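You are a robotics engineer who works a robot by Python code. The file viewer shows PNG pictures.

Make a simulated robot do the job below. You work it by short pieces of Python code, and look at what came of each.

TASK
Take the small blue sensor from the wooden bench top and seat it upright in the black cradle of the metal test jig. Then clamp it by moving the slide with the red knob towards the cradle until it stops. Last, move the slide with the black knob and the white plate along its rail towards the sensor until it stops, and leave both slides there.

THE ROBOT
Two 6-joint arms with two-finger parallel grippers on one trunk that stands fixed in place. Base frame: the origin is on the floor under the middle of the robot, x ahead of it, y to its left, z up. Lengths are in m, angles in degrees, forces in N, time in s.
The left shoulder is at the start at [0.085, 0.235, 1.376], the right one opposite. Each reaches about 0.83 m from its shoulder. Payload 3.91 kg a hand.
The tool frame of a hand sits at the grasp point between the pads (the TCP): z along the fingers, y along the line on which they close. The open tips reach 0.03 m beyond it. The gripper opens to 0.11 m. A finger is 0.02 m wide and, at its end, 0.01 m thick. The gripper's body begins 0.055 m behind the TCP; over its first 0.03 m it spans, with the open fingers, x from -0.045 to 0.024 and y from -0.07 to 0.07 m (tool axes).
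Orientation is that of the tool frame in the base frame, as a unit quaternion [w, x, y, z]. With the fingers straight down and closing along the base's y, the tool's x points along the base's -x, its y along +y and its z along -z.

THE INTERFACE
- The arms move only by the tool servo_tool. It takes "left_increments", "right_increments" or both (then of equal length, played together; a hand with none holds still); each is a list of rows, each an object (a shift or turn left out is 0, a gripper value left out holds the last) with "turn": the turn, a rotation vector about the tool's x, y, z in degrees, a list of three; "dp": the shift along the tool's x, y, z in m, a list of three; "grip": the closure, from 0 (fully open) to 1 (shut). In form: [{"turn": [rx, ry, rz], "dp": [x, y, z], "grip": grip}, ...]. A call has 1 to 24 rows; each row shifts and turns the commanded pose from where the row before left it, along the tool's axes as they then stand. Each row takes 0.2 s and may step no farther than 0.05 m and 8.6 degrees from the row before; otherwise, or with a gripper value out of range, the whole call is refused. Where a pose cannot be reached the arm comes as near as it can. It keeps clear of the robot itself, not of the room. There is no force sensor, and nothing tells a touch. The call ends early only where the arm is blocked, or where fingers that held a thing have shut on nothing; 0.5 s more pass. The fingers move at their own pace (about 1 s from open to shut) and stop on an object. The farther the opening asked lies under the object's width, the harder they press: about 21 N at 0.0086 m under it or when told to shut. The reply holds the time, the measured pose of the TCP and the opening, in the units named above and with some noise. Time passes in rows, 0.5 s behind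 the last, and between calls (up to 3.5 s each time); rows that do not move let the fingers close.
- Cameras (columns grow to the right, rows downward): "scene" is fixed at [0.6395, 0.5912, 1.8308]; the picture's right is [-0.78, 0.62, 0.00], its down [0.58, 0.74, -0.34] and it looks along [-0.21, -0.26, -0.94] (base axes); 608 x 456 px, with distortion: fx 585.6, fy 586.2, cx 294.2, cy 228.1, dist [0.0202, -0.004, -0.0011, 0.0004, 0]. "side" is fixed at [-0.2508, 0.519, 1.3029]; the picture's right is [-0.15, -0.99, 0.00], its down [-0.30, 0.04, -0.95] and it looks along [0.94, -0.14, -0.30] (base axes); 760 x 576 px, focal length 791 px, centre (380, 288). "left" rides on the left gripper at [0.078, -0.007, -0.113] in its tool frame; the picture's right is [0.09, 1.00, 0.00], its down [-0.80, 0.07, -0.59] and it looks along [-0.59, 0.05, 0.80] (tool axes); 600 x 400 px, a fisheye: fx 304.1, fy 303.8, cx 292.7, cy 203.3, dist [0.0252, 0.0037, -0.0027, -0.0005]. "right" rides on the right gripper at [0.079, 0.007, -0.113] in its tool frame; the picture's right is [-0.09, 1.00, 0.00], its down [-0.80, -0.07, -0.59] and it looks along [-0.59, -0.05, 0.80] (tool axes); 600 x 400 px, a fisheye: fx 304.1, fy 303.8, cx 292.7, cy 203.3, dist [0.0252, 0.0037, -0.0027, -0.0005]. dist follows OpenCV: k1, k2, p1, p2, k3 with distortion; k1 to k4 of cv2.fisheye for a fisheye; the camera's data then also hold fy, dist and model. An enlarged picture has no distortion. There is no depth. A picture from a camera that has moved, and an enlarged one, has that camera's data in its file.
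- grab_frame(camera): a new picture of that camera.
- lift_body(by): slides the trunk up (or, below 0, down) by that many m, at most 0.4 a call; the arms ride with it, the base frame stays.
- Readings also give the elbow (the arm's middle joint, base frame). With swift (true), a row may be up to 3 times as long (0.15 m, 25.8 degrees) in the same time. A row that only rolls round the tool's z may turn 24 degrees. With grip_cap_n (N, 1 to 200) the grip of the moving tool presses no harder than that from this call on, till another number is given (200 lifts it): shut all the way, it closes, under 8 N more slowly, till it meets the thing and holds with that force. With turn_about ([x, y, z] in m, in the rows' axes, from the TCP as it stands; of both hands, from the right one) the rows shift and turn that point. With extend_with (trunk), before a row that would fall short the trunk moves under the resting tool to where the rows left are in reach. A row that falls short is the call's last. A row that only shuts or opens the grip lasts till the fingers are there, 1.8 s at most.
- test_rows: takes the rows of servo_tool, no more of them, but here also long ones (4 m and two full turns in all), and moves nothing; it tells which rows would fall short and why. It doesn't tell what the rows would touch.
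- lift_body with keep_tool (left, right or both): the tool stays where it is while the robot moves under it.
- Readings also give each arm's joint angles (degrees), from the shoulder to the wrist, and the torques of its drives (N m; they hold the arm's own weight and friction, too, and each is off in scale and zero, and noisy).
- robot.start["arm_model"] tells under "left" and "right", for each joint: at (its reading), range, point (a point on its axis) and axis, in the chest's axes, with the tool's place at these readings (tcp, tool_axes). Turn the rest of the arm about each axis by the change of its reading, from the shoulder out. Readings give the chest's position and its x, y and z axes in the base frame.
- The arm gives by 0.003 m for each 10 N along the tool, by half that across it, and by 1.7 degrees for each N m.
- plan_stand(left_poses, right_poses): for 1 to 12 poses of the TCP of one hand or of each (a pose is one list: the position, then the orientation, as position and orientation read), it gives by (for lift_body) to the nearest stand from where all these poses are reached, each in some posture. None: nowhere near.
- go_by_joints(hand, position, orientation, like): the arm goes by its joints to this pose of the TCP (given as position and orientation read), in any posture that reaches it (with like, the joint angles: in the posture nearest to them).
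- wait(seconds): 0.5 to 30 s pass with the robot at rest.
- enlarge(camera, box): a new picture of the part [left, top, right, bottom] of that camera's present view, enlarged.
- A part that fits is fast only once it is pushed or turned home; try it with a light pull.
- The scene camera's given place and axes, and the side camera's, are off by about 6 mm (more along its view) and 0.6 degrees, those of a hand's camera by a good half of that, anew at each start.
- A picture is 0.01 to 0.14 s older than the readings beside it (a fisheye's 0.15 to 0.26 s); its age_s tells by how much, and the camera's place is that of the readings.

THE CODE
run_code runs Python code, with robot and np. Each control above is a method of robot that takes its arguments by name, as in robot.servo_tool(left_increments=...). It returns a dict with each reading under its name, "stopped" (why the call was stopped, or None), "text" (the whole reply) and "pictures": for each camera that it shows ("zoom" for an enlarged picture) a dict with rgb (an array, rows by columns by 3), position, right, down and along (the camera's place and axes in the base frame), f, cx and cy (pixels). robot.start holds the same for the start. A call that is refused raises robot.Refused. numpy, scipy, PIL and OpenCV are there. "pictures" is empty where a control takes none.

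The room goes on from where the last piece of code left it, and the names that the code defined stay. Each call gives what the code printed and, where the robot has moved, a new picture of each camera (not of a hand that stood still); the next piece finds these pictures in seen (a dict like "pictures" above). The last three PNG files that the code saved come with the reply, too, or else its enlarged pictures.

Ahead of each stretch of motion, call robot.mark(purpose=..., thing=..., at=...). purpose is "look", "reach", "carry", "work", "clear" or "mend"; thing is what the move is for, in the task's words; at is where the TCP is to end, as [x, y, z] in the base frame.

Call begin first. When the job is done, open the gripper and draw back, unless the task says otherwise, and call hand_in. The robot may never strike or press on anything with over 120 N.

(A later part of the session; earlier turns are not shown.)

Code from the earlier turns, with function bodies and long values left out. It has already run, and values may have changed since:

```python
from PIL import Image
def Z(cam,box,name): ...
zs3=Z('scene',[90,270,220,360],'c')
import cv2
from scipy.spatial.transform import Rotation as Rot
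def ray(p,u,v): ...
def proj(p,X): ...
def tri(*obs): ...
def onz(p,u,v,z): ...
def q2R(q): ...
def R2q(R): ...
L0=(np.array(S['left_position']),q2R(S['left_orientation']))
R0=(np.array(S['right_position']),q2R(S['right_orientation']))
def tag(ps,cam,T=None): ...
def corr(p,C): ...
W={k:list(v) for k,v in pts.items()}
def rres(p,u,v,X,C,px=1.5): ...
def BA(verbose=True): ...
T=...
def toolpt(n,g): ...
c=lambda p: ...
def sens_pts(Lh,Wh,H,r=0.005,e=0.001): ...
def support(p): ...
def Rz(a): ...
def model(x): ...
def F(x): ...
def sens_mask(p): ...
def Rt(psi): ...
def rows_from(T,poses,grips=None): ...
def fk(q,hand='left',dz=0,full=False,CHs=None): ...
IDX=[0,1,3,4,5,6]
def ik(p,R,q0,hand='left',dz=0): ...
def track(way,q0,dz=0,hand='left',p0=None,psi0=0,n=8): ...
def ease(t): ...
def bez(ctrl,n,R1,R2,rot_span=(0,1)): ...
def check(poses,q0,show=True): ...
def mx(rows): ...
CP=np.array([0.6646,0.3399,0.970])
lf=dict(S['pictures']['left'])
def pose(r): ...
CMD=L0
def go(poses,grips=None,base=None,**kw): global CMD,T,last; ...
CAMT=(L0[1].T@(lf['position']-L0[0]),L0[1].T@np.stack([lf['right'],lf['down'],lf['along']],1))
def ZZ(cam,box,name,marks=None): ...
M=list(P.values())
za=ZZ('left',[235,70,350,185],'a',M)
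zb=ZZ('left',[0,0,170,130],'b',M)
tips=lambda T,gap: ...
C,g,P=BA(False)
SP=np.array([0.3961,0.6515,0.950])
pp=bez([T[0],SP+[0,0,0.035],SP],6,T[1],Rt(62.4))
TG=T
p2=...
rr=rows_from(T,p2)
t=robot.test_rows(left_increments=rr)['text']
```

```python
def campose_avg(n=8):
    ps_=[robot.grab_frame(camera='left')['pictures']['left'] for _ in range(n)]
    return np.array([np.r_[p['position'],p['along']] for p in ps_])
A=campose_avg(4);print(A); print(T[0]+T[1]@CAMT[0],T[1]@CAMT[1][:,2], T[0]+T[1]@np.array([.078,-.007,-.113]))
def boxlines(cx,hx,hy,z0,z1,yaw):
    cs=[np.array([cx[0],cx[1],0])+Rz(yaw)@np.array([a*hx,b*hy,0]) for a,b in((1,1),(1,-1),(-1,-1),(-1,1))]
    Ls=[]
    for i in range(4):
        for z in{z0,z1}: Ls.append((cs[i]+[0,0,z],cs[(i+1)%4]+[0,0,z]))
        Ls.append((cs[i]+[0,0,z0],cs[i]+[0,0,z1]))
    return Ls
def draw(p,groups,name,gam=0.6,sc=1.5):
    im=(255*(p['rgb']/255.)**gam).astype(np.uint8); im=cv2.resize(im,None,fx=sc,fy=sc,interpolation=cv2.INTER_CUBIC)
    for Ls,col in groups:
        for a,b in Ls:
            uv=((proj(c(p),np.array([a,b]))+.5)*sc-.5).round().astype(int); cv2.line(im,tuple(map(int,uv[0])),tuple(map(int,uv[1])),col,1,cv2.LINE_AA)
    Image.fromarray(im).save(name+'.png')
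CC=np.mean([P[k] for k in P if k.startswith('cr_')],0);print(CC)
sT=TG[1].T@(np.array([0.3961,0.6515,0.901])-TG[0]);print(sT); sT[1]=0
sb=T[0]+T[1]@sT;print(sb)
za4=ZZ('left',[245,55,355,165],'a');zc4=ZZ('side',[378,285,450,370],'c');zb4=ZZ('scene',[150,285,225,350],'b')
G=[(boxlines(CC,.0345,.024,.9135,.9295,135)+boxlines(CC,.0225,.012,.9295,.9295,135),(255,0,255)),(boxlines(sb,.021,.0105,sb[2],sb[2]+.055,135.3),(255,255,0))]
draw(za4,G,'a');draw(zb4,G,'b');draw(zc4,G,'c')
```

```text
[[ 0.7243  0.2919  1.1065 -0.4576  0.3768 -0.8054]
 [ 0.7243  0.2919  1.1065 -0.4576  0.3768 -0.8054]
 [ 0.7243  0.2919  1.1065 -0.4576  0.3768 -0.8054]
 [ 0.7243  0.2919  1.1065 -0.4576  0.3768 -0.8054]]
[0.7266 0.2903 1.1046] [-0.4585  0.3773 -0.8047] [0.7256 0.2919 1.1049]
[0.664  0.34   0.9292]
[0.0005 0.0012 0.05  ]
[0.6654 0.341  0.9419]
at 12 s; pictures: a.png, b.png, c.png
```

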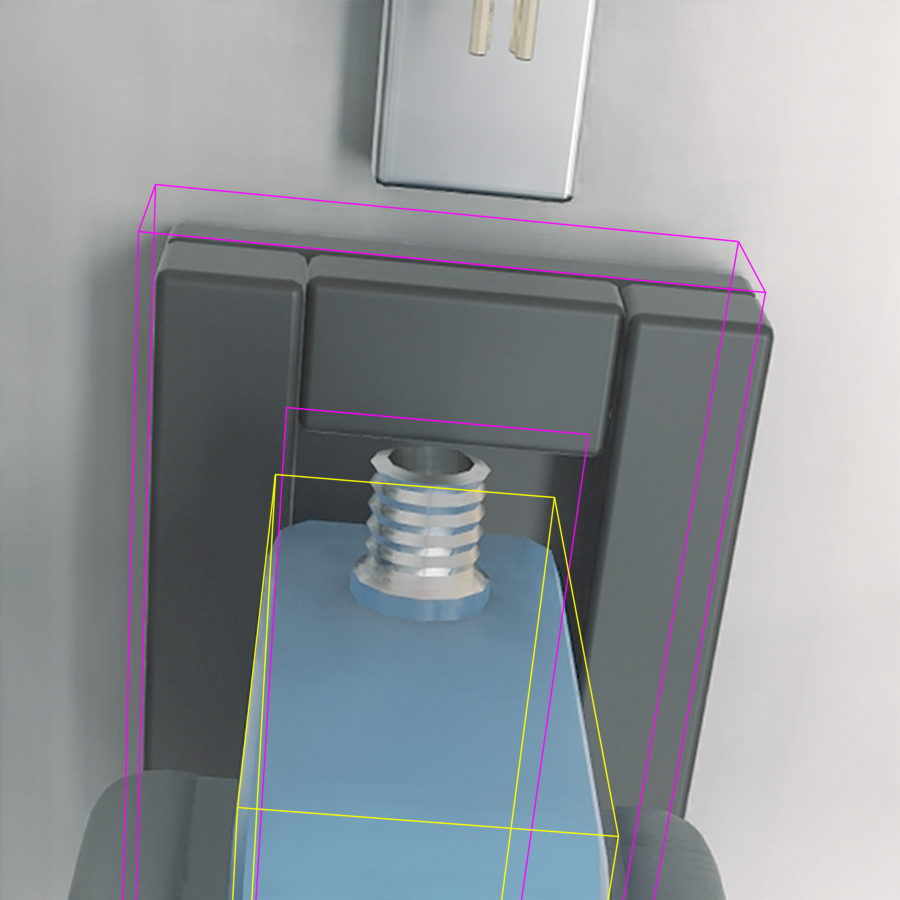

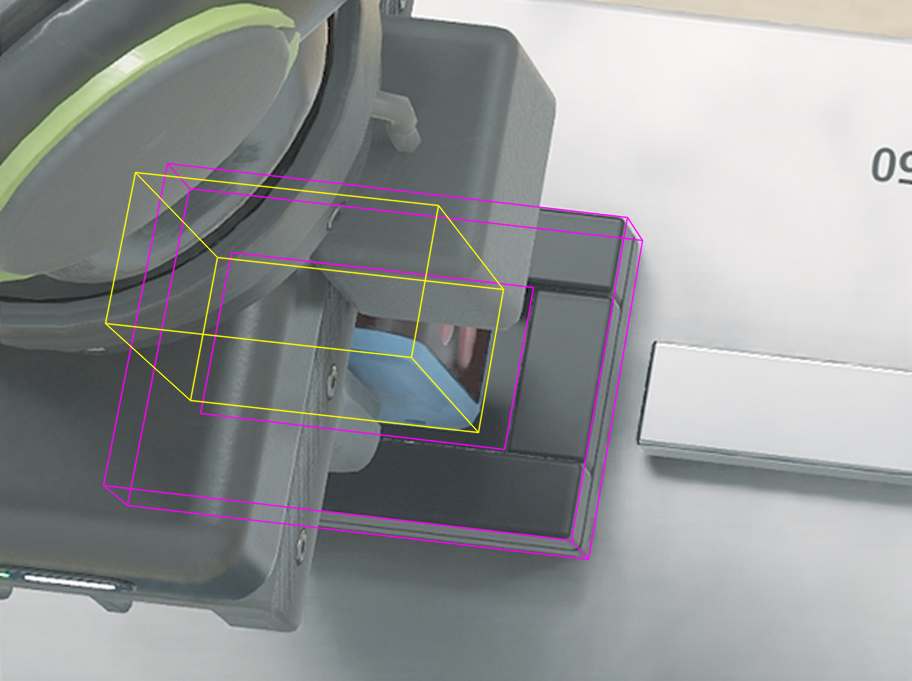

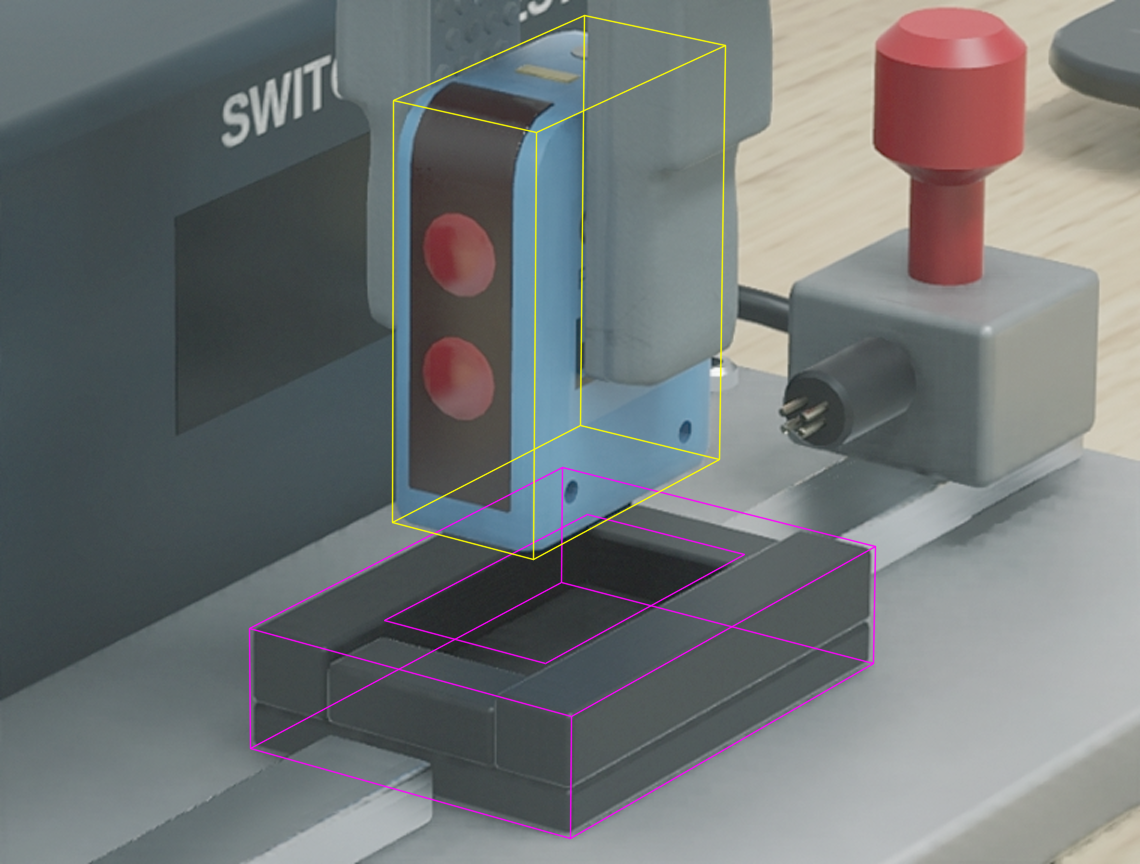

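```python
tgt=np.array([T[0][0]-0.0018,T[0][1]-0.0013,0.982])
robot.mark(purpose='carry',thing='small blue sensor',at=[tgt[0],tgt[1],0.969])
go(bez([T[0],tgt+[0,0,.003],tgt],3,T[1],Rt(135)),base=T)
def fixp(p):
    p['position']=T[0]+T[1]@np.array([.0785,-.007,-.113]); return p
sb=T[0]+T[1]@sT;print(sb)
za4=fixp(ZZ('left',[245,55,355,165],'a'));zc4=ZZ('side',[378,285,450,370],'c');zb4=ZZ('scene',[150,285,225,350],'b')
G=[(boxlines(CC,.0345,.024,.9135,.9295,135)+boxlines(CC,.0225,.012,.9295,.9295,135),(255,0,255)),(boxlines(sb,.021,.0105,sb[2],sb[2]+.055,135),(255,255,0))]
draw(za4,G,'a');draw(zb4,G,'b');draw(zc4,G,'c')
```

```text
time_s: 13.1
left_position: [0.6637, 0.3407, 0.9832]
left_orientation: [-0.001, 0.924, -0.383, 0.0]
left_finger_gap: 0.0212
left_joint angles: [48.5, 19.4, 0.0, 43.9, 17.6, -93.0, 131.9]
left_joint torques: [18.58, 5.69, 0.13, 4.93, 0.24, -0.11, -0.02]
left_elbow: [0.3677, 0.3173, 1.1805]
right_position: [0.5981, 0.047, 1.1166]
right_orientation: [0.0, 0.0, 1.0, -0.001]
right_finger_gap: 0.11
right_joint angles: [57.9, -20.0, 0.0, 60.5, -5.5, -115.7, 26.2]
right_joint torques: [16.84, -1.69, -0.42, 5.45, 0.0, 0.03, 0.05]
right_elbow: [0.3473, -0.0753, 1.2039]
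left joints allow a turn about the tool's z of: [300.0, -40.0]
trunk travel left (down, up): [-0.87, 0.07]
chest position: [0.0072, 0.0027, 1.375]
chest axes: [[1.0, 0.0, -0.0053], [0.0, 1.0, -0.0017], [0.0053, 0.0017, 1.0]]
err mm [0.4 0.5 1.2] deg [ 0.1058 -0.0438 -0.0282]
[0.6641 0.3404 0.9332]
at 13 s; pictures: scene, left, side, a.png, b.png, c.png
```

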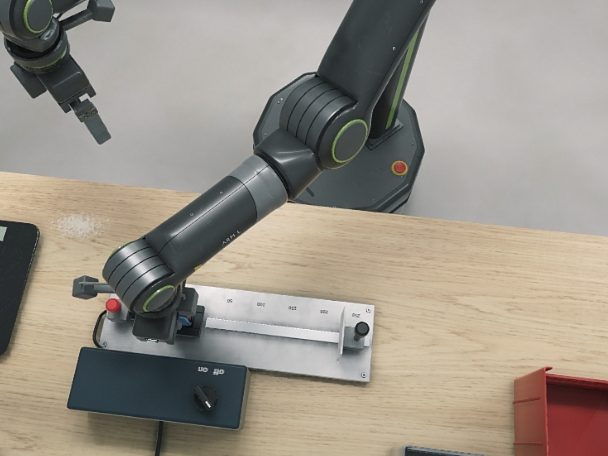

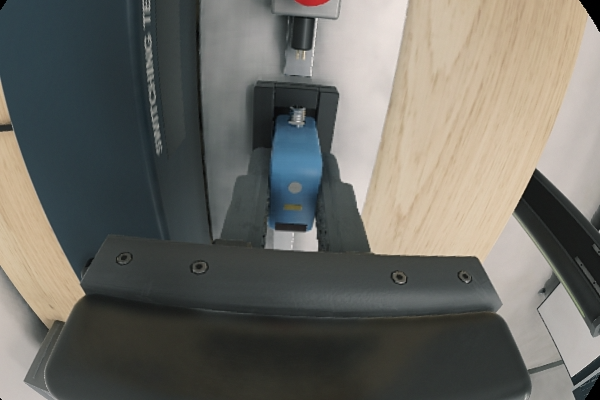

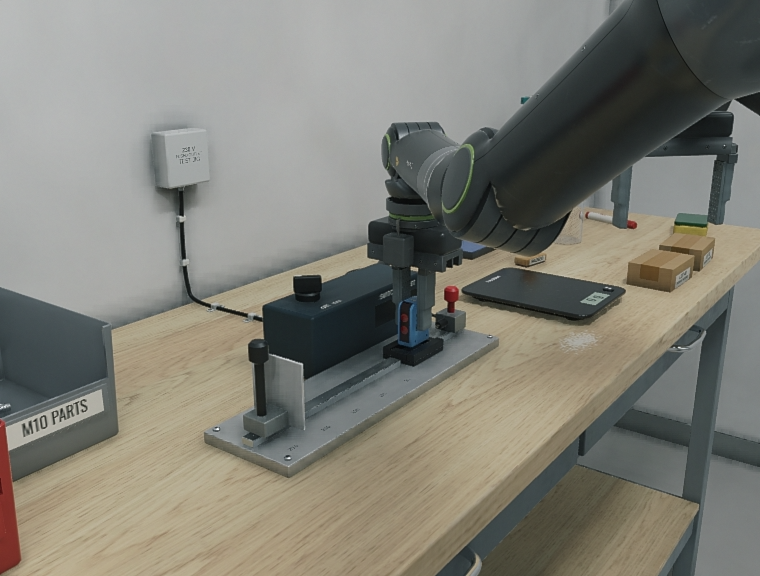

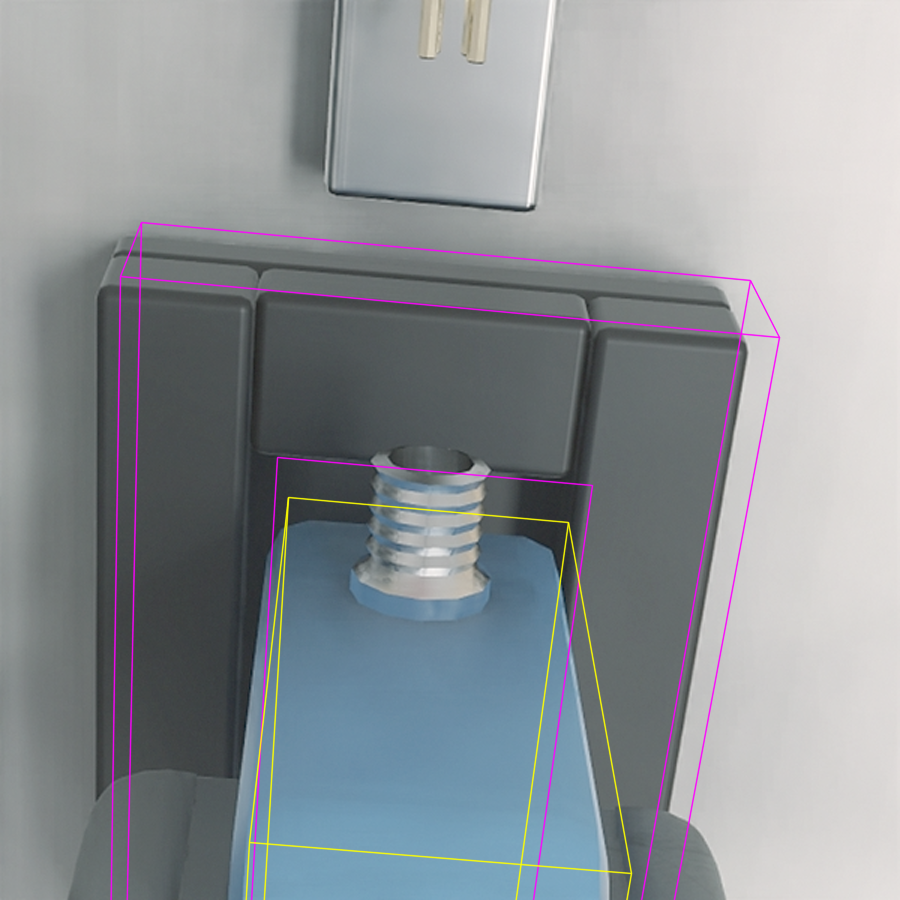

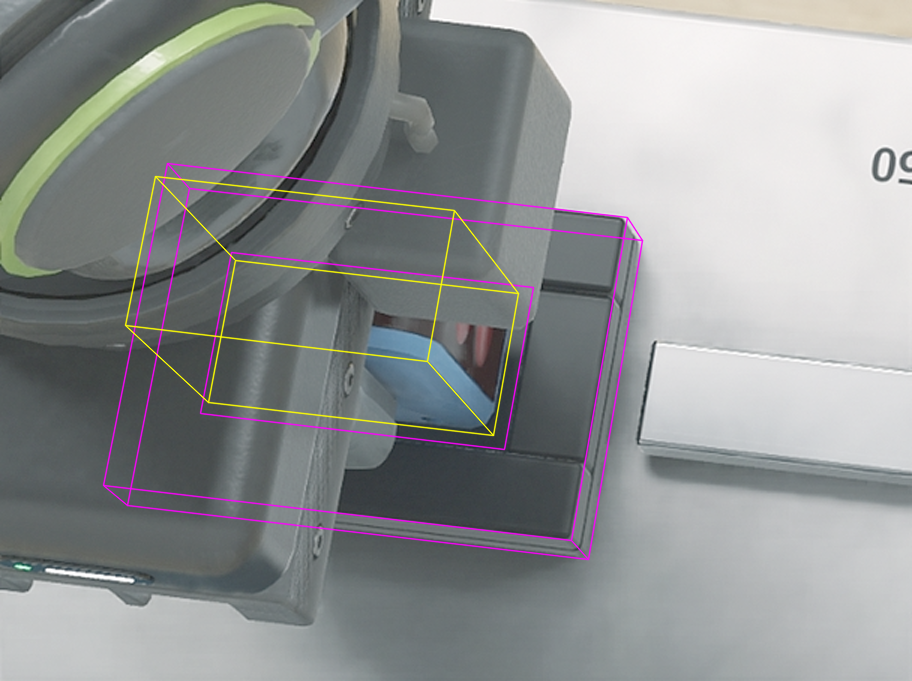

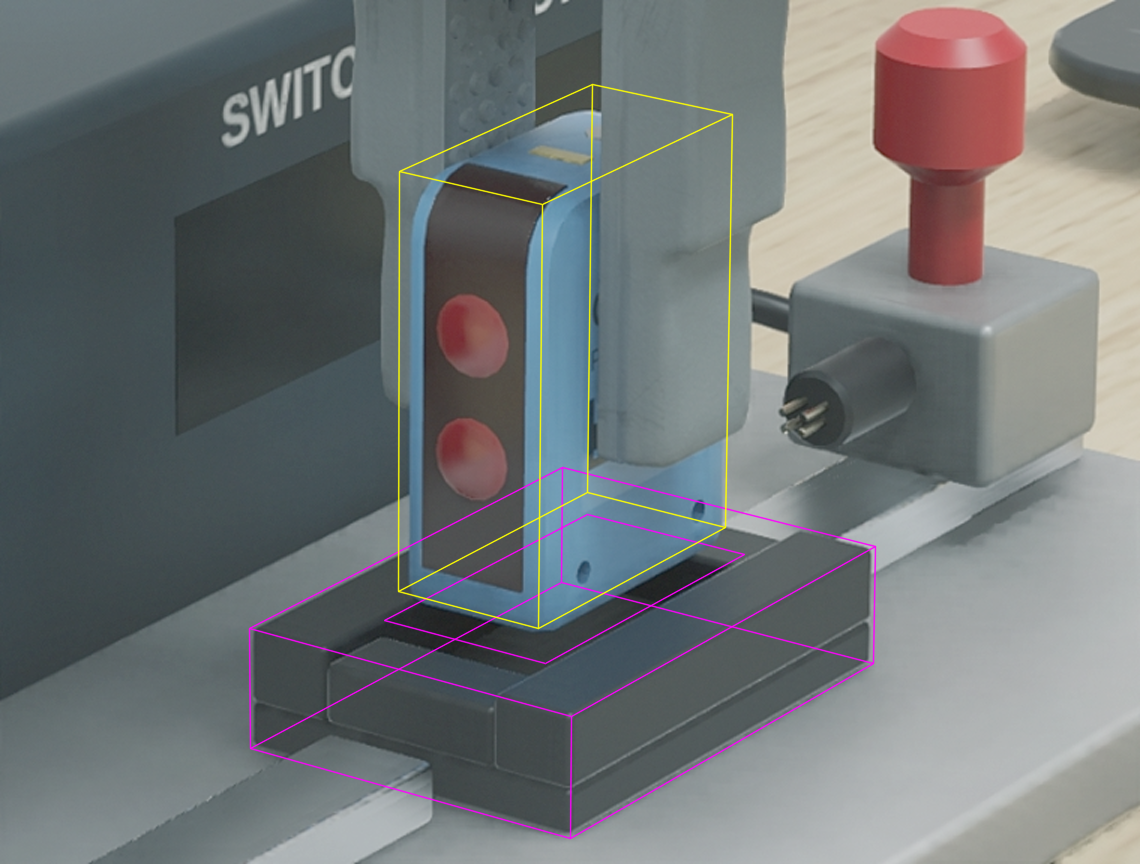

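```python
tq0=np.array(last['left_joint torques'])
tgt=T[0]+[0,0.0003,-0.0155]
robot.mark(purpose='carry',thing='small blue sensor',at=tgt.tolist())
go(bez([T[0],tgt],6,T[1],T[1]),base=T)
print(np.array(last['left_joint torques'])-tq0)
za5=fixp(ZZ('left',[235,35,365,165],'a'));zc5=ZZ('side',[378,285,450,370],'c');zb5=ZZ('scene',[150,285,225,350],'b')
G=[(boxlines(CC,.021,.0105,.9195,.9195+.055,135),(255,255,0))]
draw(za5,[],'a');draw(zb5,G,'b');draw(zc5,G,'c')
```

```text
time_s: 14.5
left_position: [0.665, 0.3407, 0.971]
left_orientation: [-0.002, 0.923, -0.385, 0.002]
left_finger_gap: 0.0212
left_joint angles: [48.8, 19.0, 0.0, 41.0, 17.2, -90.2, 131.4]
left_joint torques: [15.75, 3.78, 0.18, 3.88, 0.2, -0.25, 0.01]
left_elbow: [0.3695, 0.3159, 1.1796]
right_position: [0.5982, 0.0479, 1.1178]
right_orientation: [0.0, 0.0, 1.0, -0.001]
right_finger_gap: 0.11
right_joint angles: [58.0, -20.0, 0.0, 60.3, -5.5, -115.6, 26.2]
right_joint torques: [17.33, -1.13, -0.42, 5.31, 0.06, 0.05, 0.07]
right_elbow: [0.3473, -0.0753, 1.2039]
left joints allow a turn about the tool's z of: [300.0, -40.0]
trunk travel left (down, up): [-0.87, 0.07]
chest position: [0.006, 0.0017, 1.3744]
chest axes: [[1.0, 0.0001, -0.0046], [-0.0001, 1.0, -0.0015], [0.0046, 0.0015, 1.0]]
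err mm [ 1.3 -0.3  3.3] deg [ 0.0182 -0.2553 -0.2558]
[-2.83 -1.91  0.05 -1.05 -0.04 -0.14  0.03]
at 14 s; pictures: scene, left, side, a.png, b.png, c.png
```

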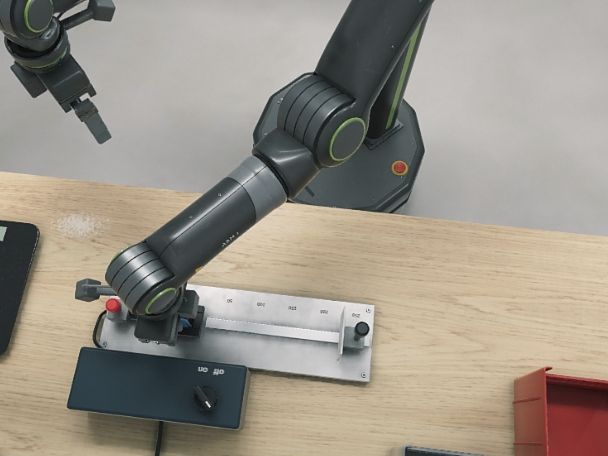

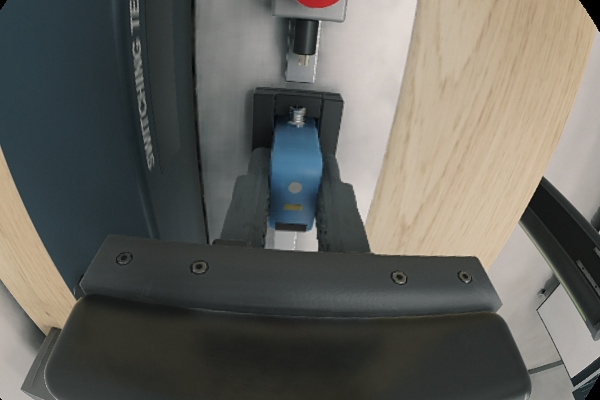

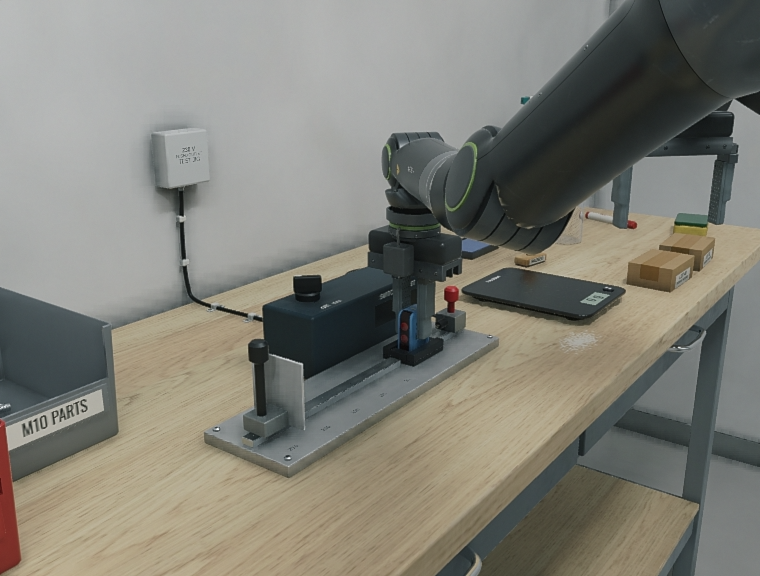

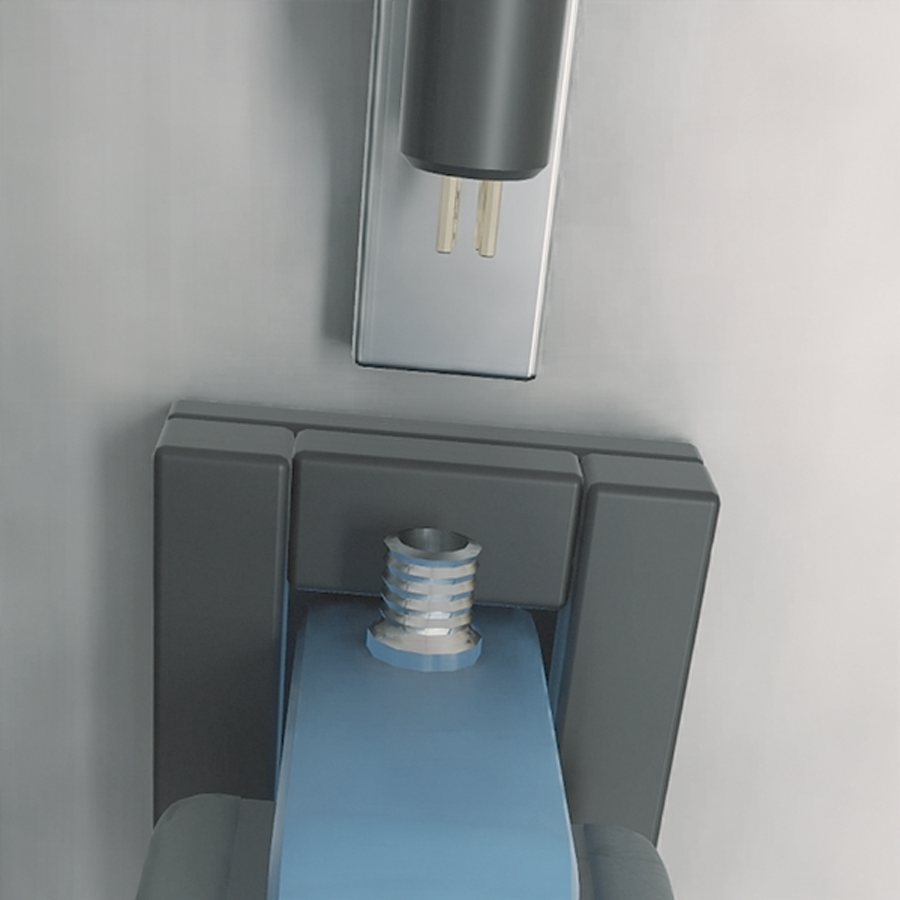

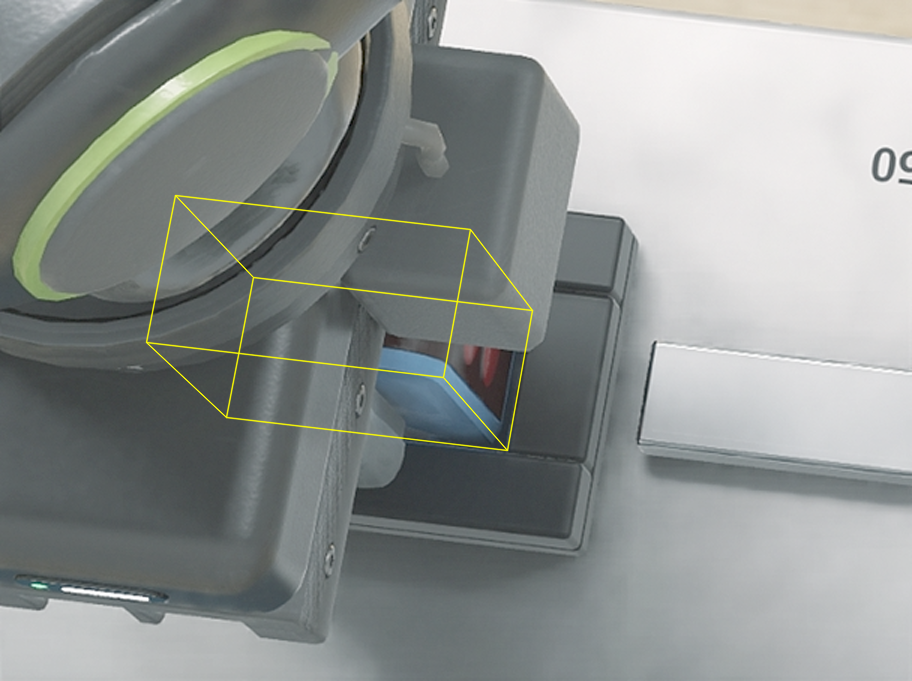

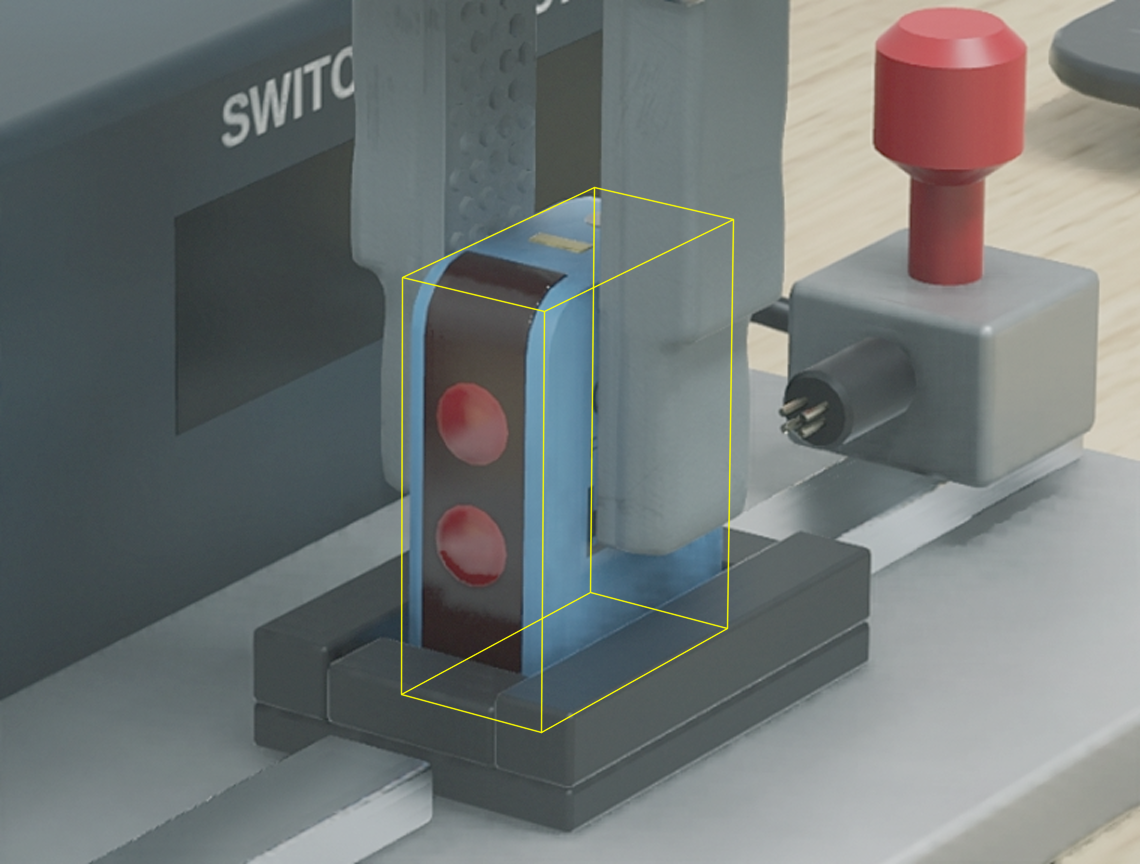

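```python
U=np.array([-1,1,0])/2**.5; V=np.array([1,1,0])/2**.5
RK,e=tri((c(zc5),951/1.5,27/1.5),(c(zs3),97,181));print(RK,e,(RK-CC)@U,(RK-CC)@V, (P['blktop']-CC)@U,(P['blktop']-CC)@V,(T[0]-CC)@V)
def Rtt(psi,t): return Rt(psi)@Rot.from_euler('y',t,degrees=True).as_matrix()
Rr=Rtt(135,18)
kc=CC+U*((RK-CC)@U)+V*0.0005; kc[2]=0.968
RG=kc-Rr[:,2]*0.015; print(RG)
p3=bez([CMD[0],CMD[0]+[0,0,0.018],RG+U*0.03+[0,0,0.005],RG],9,CMD[1],Rr,(0.15,1))
p4=bez([RG,RG+U*0.03],7,Rr,Rr)
q=check(p3+p4,last['left_joint angles'])
print(robot.test_rows(left_increments=rows_from(CMD,p3+p4))['text'])
```

```text
[0.7295 0.2761 0.9791] [0.0001, 0.0001] -0.0915723390241207 0.0011046272375786791 0.27186447824579657 0.0003664320525526953 0.001196662650236672
[0.7258 0.2789 0.9823]
[0.664 0.341 0.97 ] [ 51.  19.   0.  36.  17. -88. 130.] 0.0
[0.667 0.338 0.975] [ 51.  19.   0.  36.  17. -88. 131.] 0.0
[0.674 0.33  0.98 ] [ 52.  19.   0.  35.  18. -87. 131.] 0.0
[0.686 0.319 0.983] [ 54.  18.   0.  33.  20. -85. 131.] 0.0
[0.699 0.306 0.985] [ 55.  18.   0.  30.  23. -81. 130.] 0.0
[0.711 0.294 0.984] [ 56.  18.   0.  27.  26. -77. 129.] 0.0
[0.719 0.285 0.983] [ 57.  17.   0.  25.  28. -73. 128.] 0.0
[0.724 0.281 0.983] [ 58.  17.   0.  23.  30. -71. 127.] 0.0
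[0.726 0.279 0.982] [ 58.  17.   0.  22.  31. -70. 126.] 0.0
[0.725 0.28  0.982] [ 58.  17.   0.  23.  31. -71. 127.] 0.0
[0.722 0.282 0.982] [ 57.  17.   0.  26.  31. -72. 127.] 0.0
[0.718 0.287 0.982] [ 55.  18.   0.  29.  31. -73. 128.] 0.0
[0.713 0.292 0.982] [ 53.  18.   0.  33.  31. -75. 128.] 0.0
[0.708 0.297 0.982] [ 51.  19.   0.  35.  31. -76. 129.] 0.0
[0.706 0.299 0.982] [ 51.  19.   0.  36.  31. -77. 129.] 0.0
[0.705 0.3   0.982] [ 51.  19.   0.  37.  31. -77. 129.] 0.0
every row is in reach
at 14 s; pictures: scene, side
```

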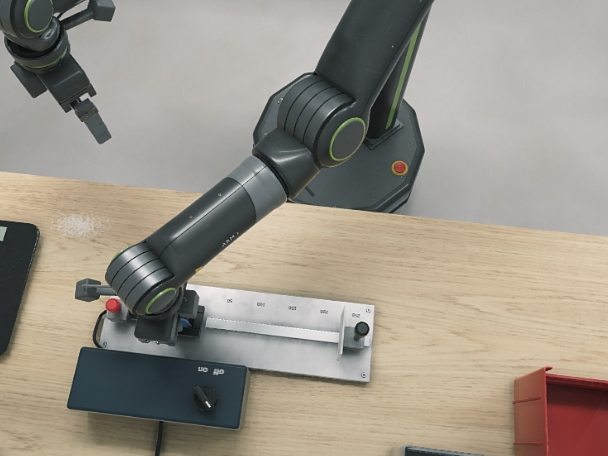

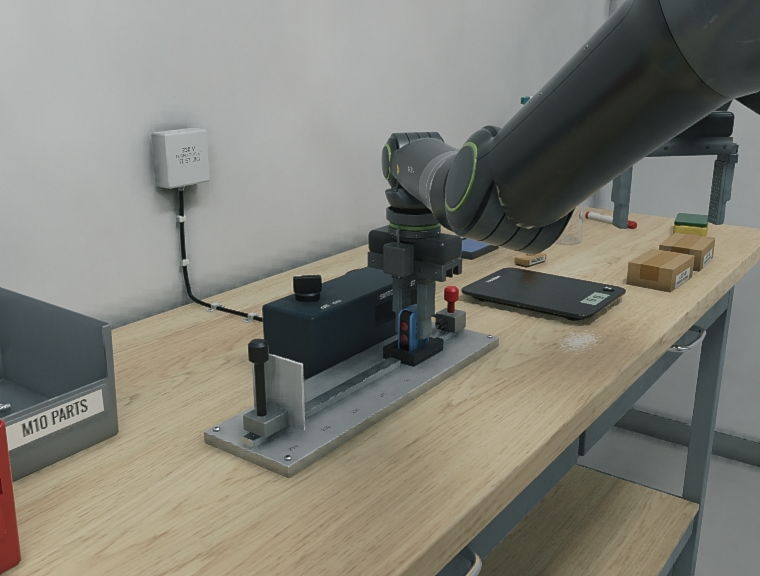

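```python
robot.mark(purpose='clear',thing='small blue sensor',at=T[0].tolist())
last=robot.servo_tool(left_increments=[{'grip':0.58}]); T=pose(last); print(T[0],last['left_finger_gap'])
RG=RG+V*0.0004
robot.mark(purpose='reach',thing='red knob',at=RG.tolist())
p3=bez([T[0],T[0]+[0,0,0.02],RG+U*0.03+[0,0,0.006],RG],9,T[1],Rr,(0.15,1))
go(p3,base=T)
za6=fixp(ZZ('left',[200,70,400,270],'a',[kc,RK]));zc6=ZZ('side',[375,265,495,372],'c',[kc]+tips(T,last['left_finger_gap']))
```

```text
[0.6633 0.339  0.9674] 0.0465
time_s: 18.2
left_position: [0.7253, 0.2823, 0.982]
left_orientation: [0.057, 0.913, -0.377, 0.143]
left_finger_gap: 0.0465
left_joint angles: [54.9, 17.3, 0.0, 30.1, 29.7, -73.8, 129.0]
left_joint torques: [19.07, 4.86, -0.01, 5.32, 0.38, 0.05, -0.03]
left_elbow: [0.3901, 0.2967, 1.208]
right_position: [0.5976, 0.0468, 1.1177]
right_orientation: [0.0, 0.0, 1.0, -0.001]
right_finger_gap: 0.11
right_joint angles: [57.9, -20.0, 0.0, 60.5, -5.5, -115.7, 26.2]
right_joint torques: [17.05, -1.45, -0.5, 5.77, -0.06, -0.02, 0.07]
right_elbow: [0.3473, -0.0753, 1.2039]
left joints allow a turn about the tool's z of: [300.0, -40.0]
trunk travel left (down, up): [-0.87, 0.07]
chest position: [0.0074, 0.0025, 1.3754]
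chest axes: [[1.0, 0.0, -0.0055], [0.0, 1.0, -0.0015], [0.0055, 0.0015, 1.0]]
err mm [-0.7868  3.1064 -0.2658] deg [0.3531 0.0504 0.1601]
at 18 s; pictures: scene, left, side, a.png, c.png
```

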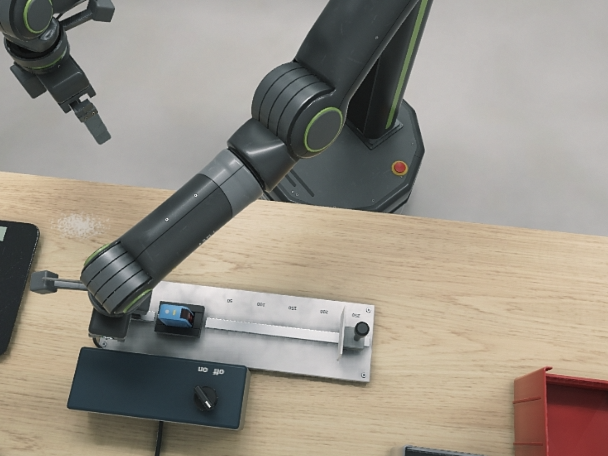

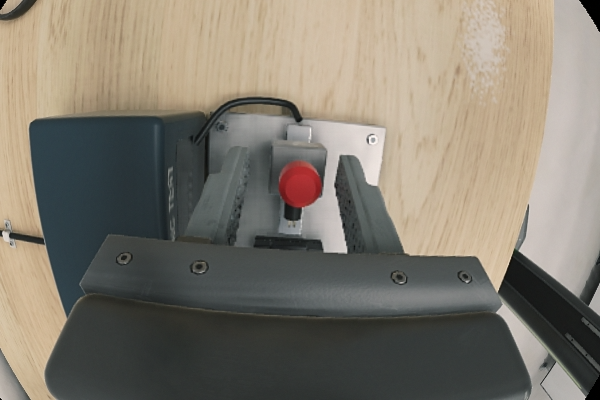

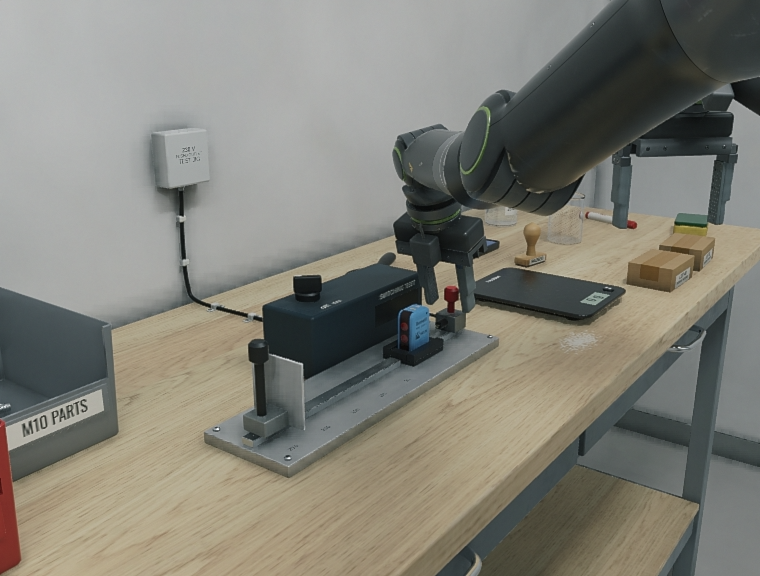

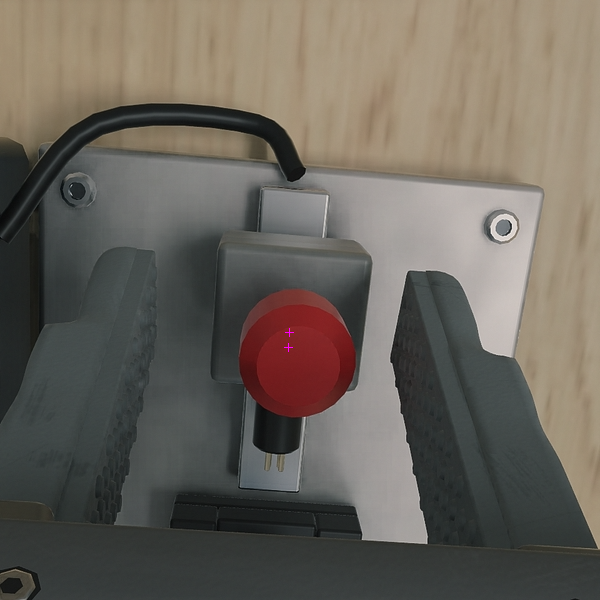

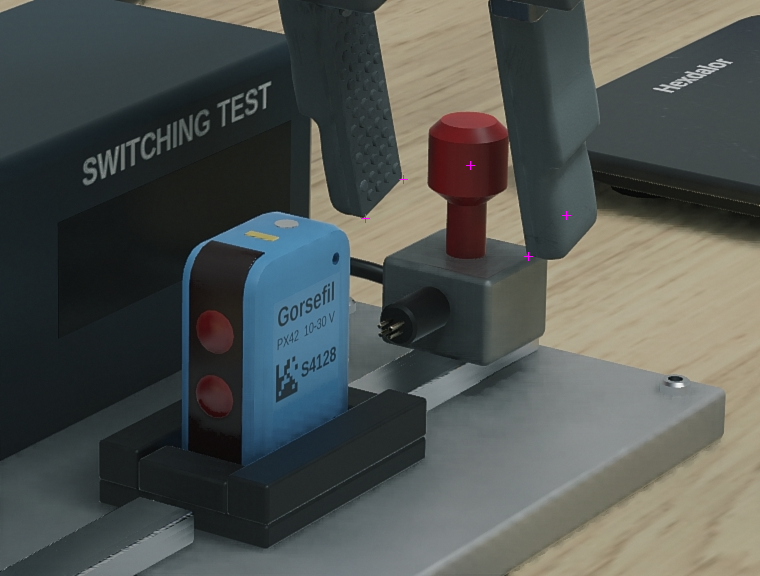

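```python
def intool(p,u,v,z):
    o,d=ray(c(p),u,v); o=T[1].T@(o-T[0]); d=T[1].T@d; return o+d*(z-o[2])/d[2]
tp=[intool(za6,u,v,.03) for u,v in((155,252),(408,271),(391,360))];print(tp)
kt=T[1].T@(RK-T[0]);print(kt,intool(za6,298,364,kt[2]))
print(T[1].T@(kc-T[0]),intool(za6,297,347,0.0150))
```

```text
[array([ 0.0078, -0.0241,  0.03  ]), array([0.0081, 0.0241, 0.03  ]), array([-0.0122,  0.0244,  0.03  ])]
[0.0062 0.0015 0.005 ] [0.0014 0.0031 0.005 ]
[0.0028 0.0021 0.0156] [-0.0014  0.0035  0.015 ]
at 18 s; pictures: none, as the robot has not moved
```

```python
def force(r,tq0):
    q=np.array(r['left_joint angles'],float); p,R=fk(q); J=[]
    for i in IDX:
        q2=q.copy();q2[i]+=0.01; J.append((fk(q2)[0]-p)/np.radians(.01))
    F=np.linalg.lstsq(np.array(J),(np.array(r['left_joint torques'])-tq0)[IDX],rcond=None)[0]
    return np.array([F@U,F@V,F[2]]).round(1)
tq0=np.array(last['left_joint torques'])
g1=T[0]+T[1]@np.array([0.001,0.0028,0])
robot.mark(purpose='reach',thing='red knob',at=g1.tolist())
go([(g1,T[1]),(g1,T[1])],[0.7,1.0],base=T); print('F',force(last,tq0)); Ta=T
if last['stopped'] is None and 0.014<last['left_finger_gap']<0.025:
    robot.mark(purpose='work',thing='slide with the red knob',at=(g1+U*0.03).tolist())
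    go(bez([g1,g1+U*0.03],8,CMD[1],CMD[1])); print('F',force(last,tq0),'moved',(T[0]-Ta[0])@U)
za7=fixp(ZZ('left',[200,70,400,270],'a'));zc7=ZZ('side',[375,265,495,372],'c',[RK+U*d for d in(0,.01,.02,.03,.04)]);zb7=ZZ('scene',[110,270,220,350],'b')
```

```text
time_s: 19.1
left_position: [0.7253, 0.2798, 0.9838]
left_orientation: [0.058, 0.914, -0.375, 0.143]
left_finger_gap: 0.0194
left_joint angles: [54.3, 17.1, 0.0, 31.7, 29.5, -74.6, 129.8]
left_joint torques: [17.73, 3.78, 0.0, 5.14, 0.37, -0.02, 0.0]
left_elbow: [0.3915, 0.2972, 1.2049]
right_position: [0.5974, 0.0468, 1.1178]
right_orientation: [0.0, 0.0, 1.0, -0.001]
right_finger_gap: 0.11
right_joint angles: [57.9, -20.0, 0.0, 60.4, -5.5, -115.7, 26.2]
right_joint torques: [17.07, -1.52, -0.4, 5.31, 0.02, 0.02, 0.07]
right_elbow: [0.3473, -0.0753, 1.2039]
left joints allow a turn about the tool's z of: [300.0, -40.0]
trunk travel left (down, up): [-0.87, 0.07]
chest position: [0.007, 0.0026, 1.3755]
chest axes: [[1.0, 0.0, -0.0052], [-0.0001, 1.0, -0.0016], [0.0052, 0.0016, 1.0]]
err mm [1.2997 0.1579 1.5062] deg [-0.1309  0.0727  0.2361]
F [-0.9 -0.5 -2.3]
time_s: 21.2
left_position: [0.7065, 0.2979, 0.9826]
left_orientation: [0.058, 0.913, -0.376, 0.145]
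left_finger_gap: 0.0194
left_joint angles: [48.1, 19.1, 0.0, 43.4, 30.7, -79.7, 131.3]
left_joint torques: [13.86, 4.72, -0.04, 2.84, 0.27, -1.61, -0.06]
left_elbow: [0.3669, 0.3166, 1.1763]
right_position: [0.5982, 0.047, 1.1175]
right_orientation: [-0.001, 0.0, 1.0, -0.001]
right_finger_gap: 0.11
right_joint angles: [57.8, -20.1, 0.0, 60.8, -5.7, -115.9, 26.2]
right_joint torques: [16.41, -2.3, -0.43, 5.82, -0.13, -0.11, 0.03]
right_elbow: [0.3519, -0.075, 1.2038]
left joints allow a turn about the tool's z of: [300.0, -40.0]
trunk travel left (down, up): [-0.87, 0.07]
chest position: [0.0097, 0.0017, 1.3744]
chest axes: [[1.0, -0.0004, -0.007], [0.0004, 1.0, -0.0016], [0.007, 0.0016, 1.0]]
err mm [ 3.7129 -2.9553  0.3062] deg [-0.2075 -0.1596  0.1014]
F [ 6.5 -5.6 -2.7] moved 0.026092240225783554
at 21 s; pictures: scene, left, side, a.png, c.png, b.png
```

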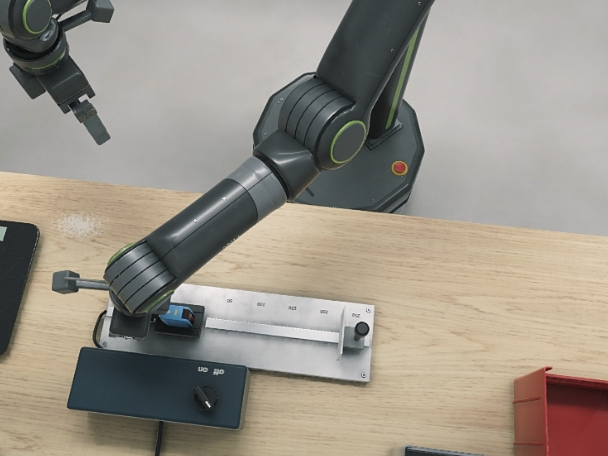

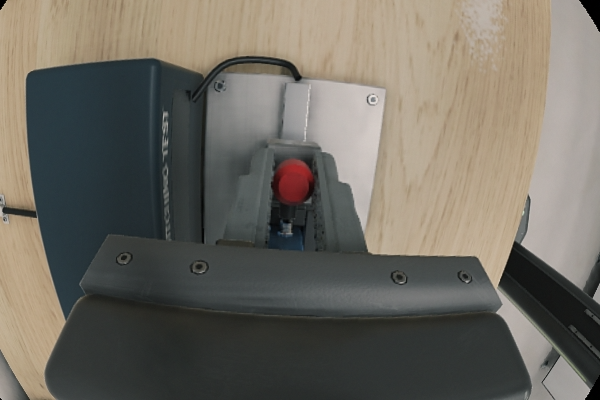

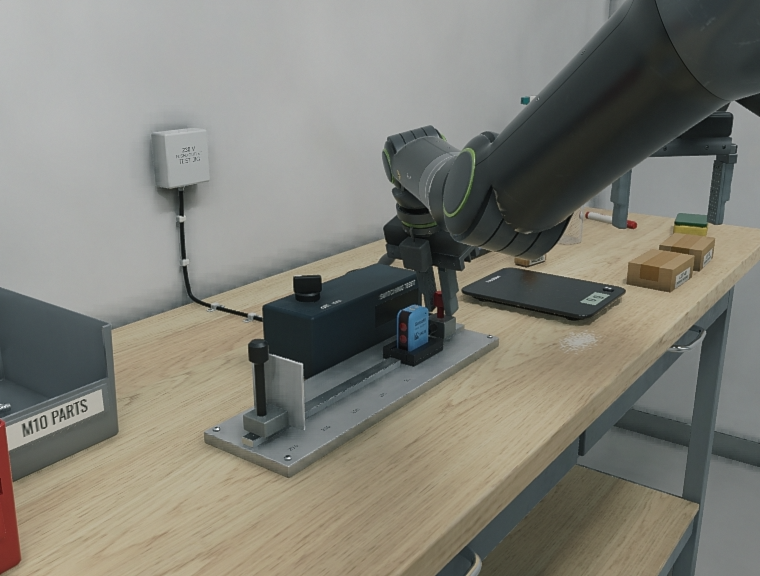

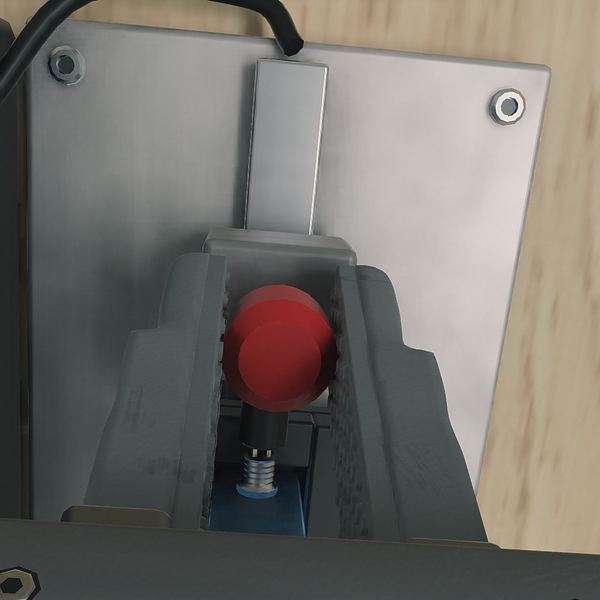

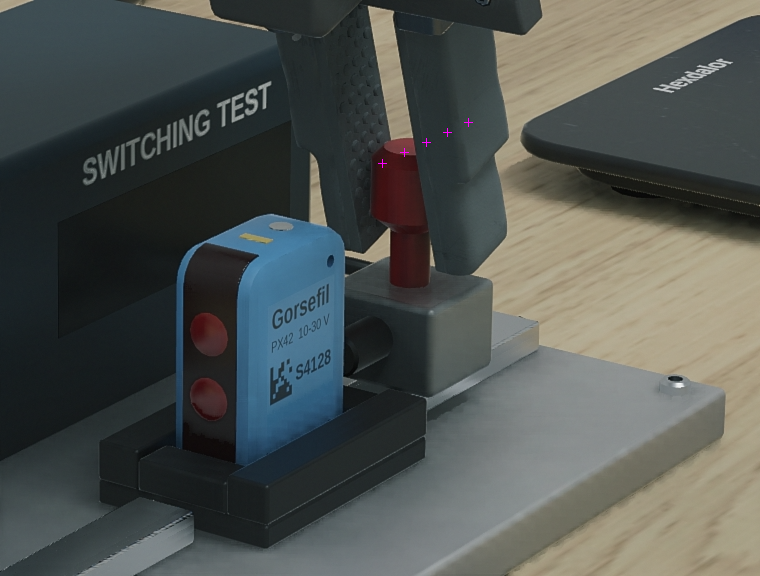

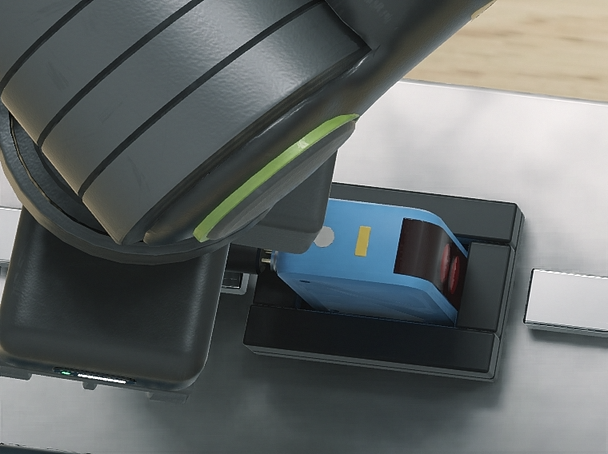

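```python
b0=ZZ('left',[255,180,325,250],'a'); s0=ZZ('side',[385,285,470,360],'c'); Tb=T
g2=CMD[0]+U*0.005
robot.mark(purpose='work',thing='slide with the red knob',at=g2.tolist())
go(bez([CMD[0],g2],3,CMD[1],CMD[1])); print('F',force(last,tq0),'moved',(T[0]-Tb[0])@U)
b1=ZZ('left',[255,180,325,250],'a'); s1=ZZ('side',[385,285,470,360],'c')
Image.fromarray(np.hstack([b0['rgb'],b1['rgb']])).save('a.png');Image.fromarray(np.hstack([s0['rgb'],s1['rgb']])).save('c.png')
```

```text
time_s: 22.1
left_position: [0.7063, 0.2981, 0.9826]
left_orientation: [0.059, 0.912, -0.377, 0.15]
left_finger_gap: 0.0194
left_joint angles: [47.0, 19.4, 0.0, 45.3, 31.3, -80.0, 131.5]
left_joint torques: [11.07, 7.87, 0.18, 2.58, -0.36, -3.02, 0.01]
left_elbow: [0.3607, 0.3164, 1.1713]
right_position: [0.601, 0.0474, 1.1162]
right_orientation: [-0.002, 0.0, 1.0, -0.001]
right_finger_gap: 0.11
right_joint angles: [57.7, -20.2, 0.0, 61.1, -5.9, -116.0, 26.1]
right_joint torques: [16.28, -2.31, -0.58, 5.87, -0.12, -0.11, 0.02]
right_elbow: [0.3506, -0.0732, 1.2007]
left joints allow a turn about the tool's z of: [300.0, -40.0]
trunk travel left (down, up): [-0.87, 0.07]
chest position: [0.0126, 0.0025, 1.3756]
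chest axes: [[1.0, -0.0008, -0.009], [0.0008, 1.0, -0.001], [0.009, 0.001, 1.0]]
err mm [ 7.0485 -6.2908  0.3062] deg [-0.5184 -0.6626 -0.0303]
F [16.4 -9.7  0.9] moved 0.00028284271247458785
at 22 s; pictures: scene, side, a.png, c.png
```

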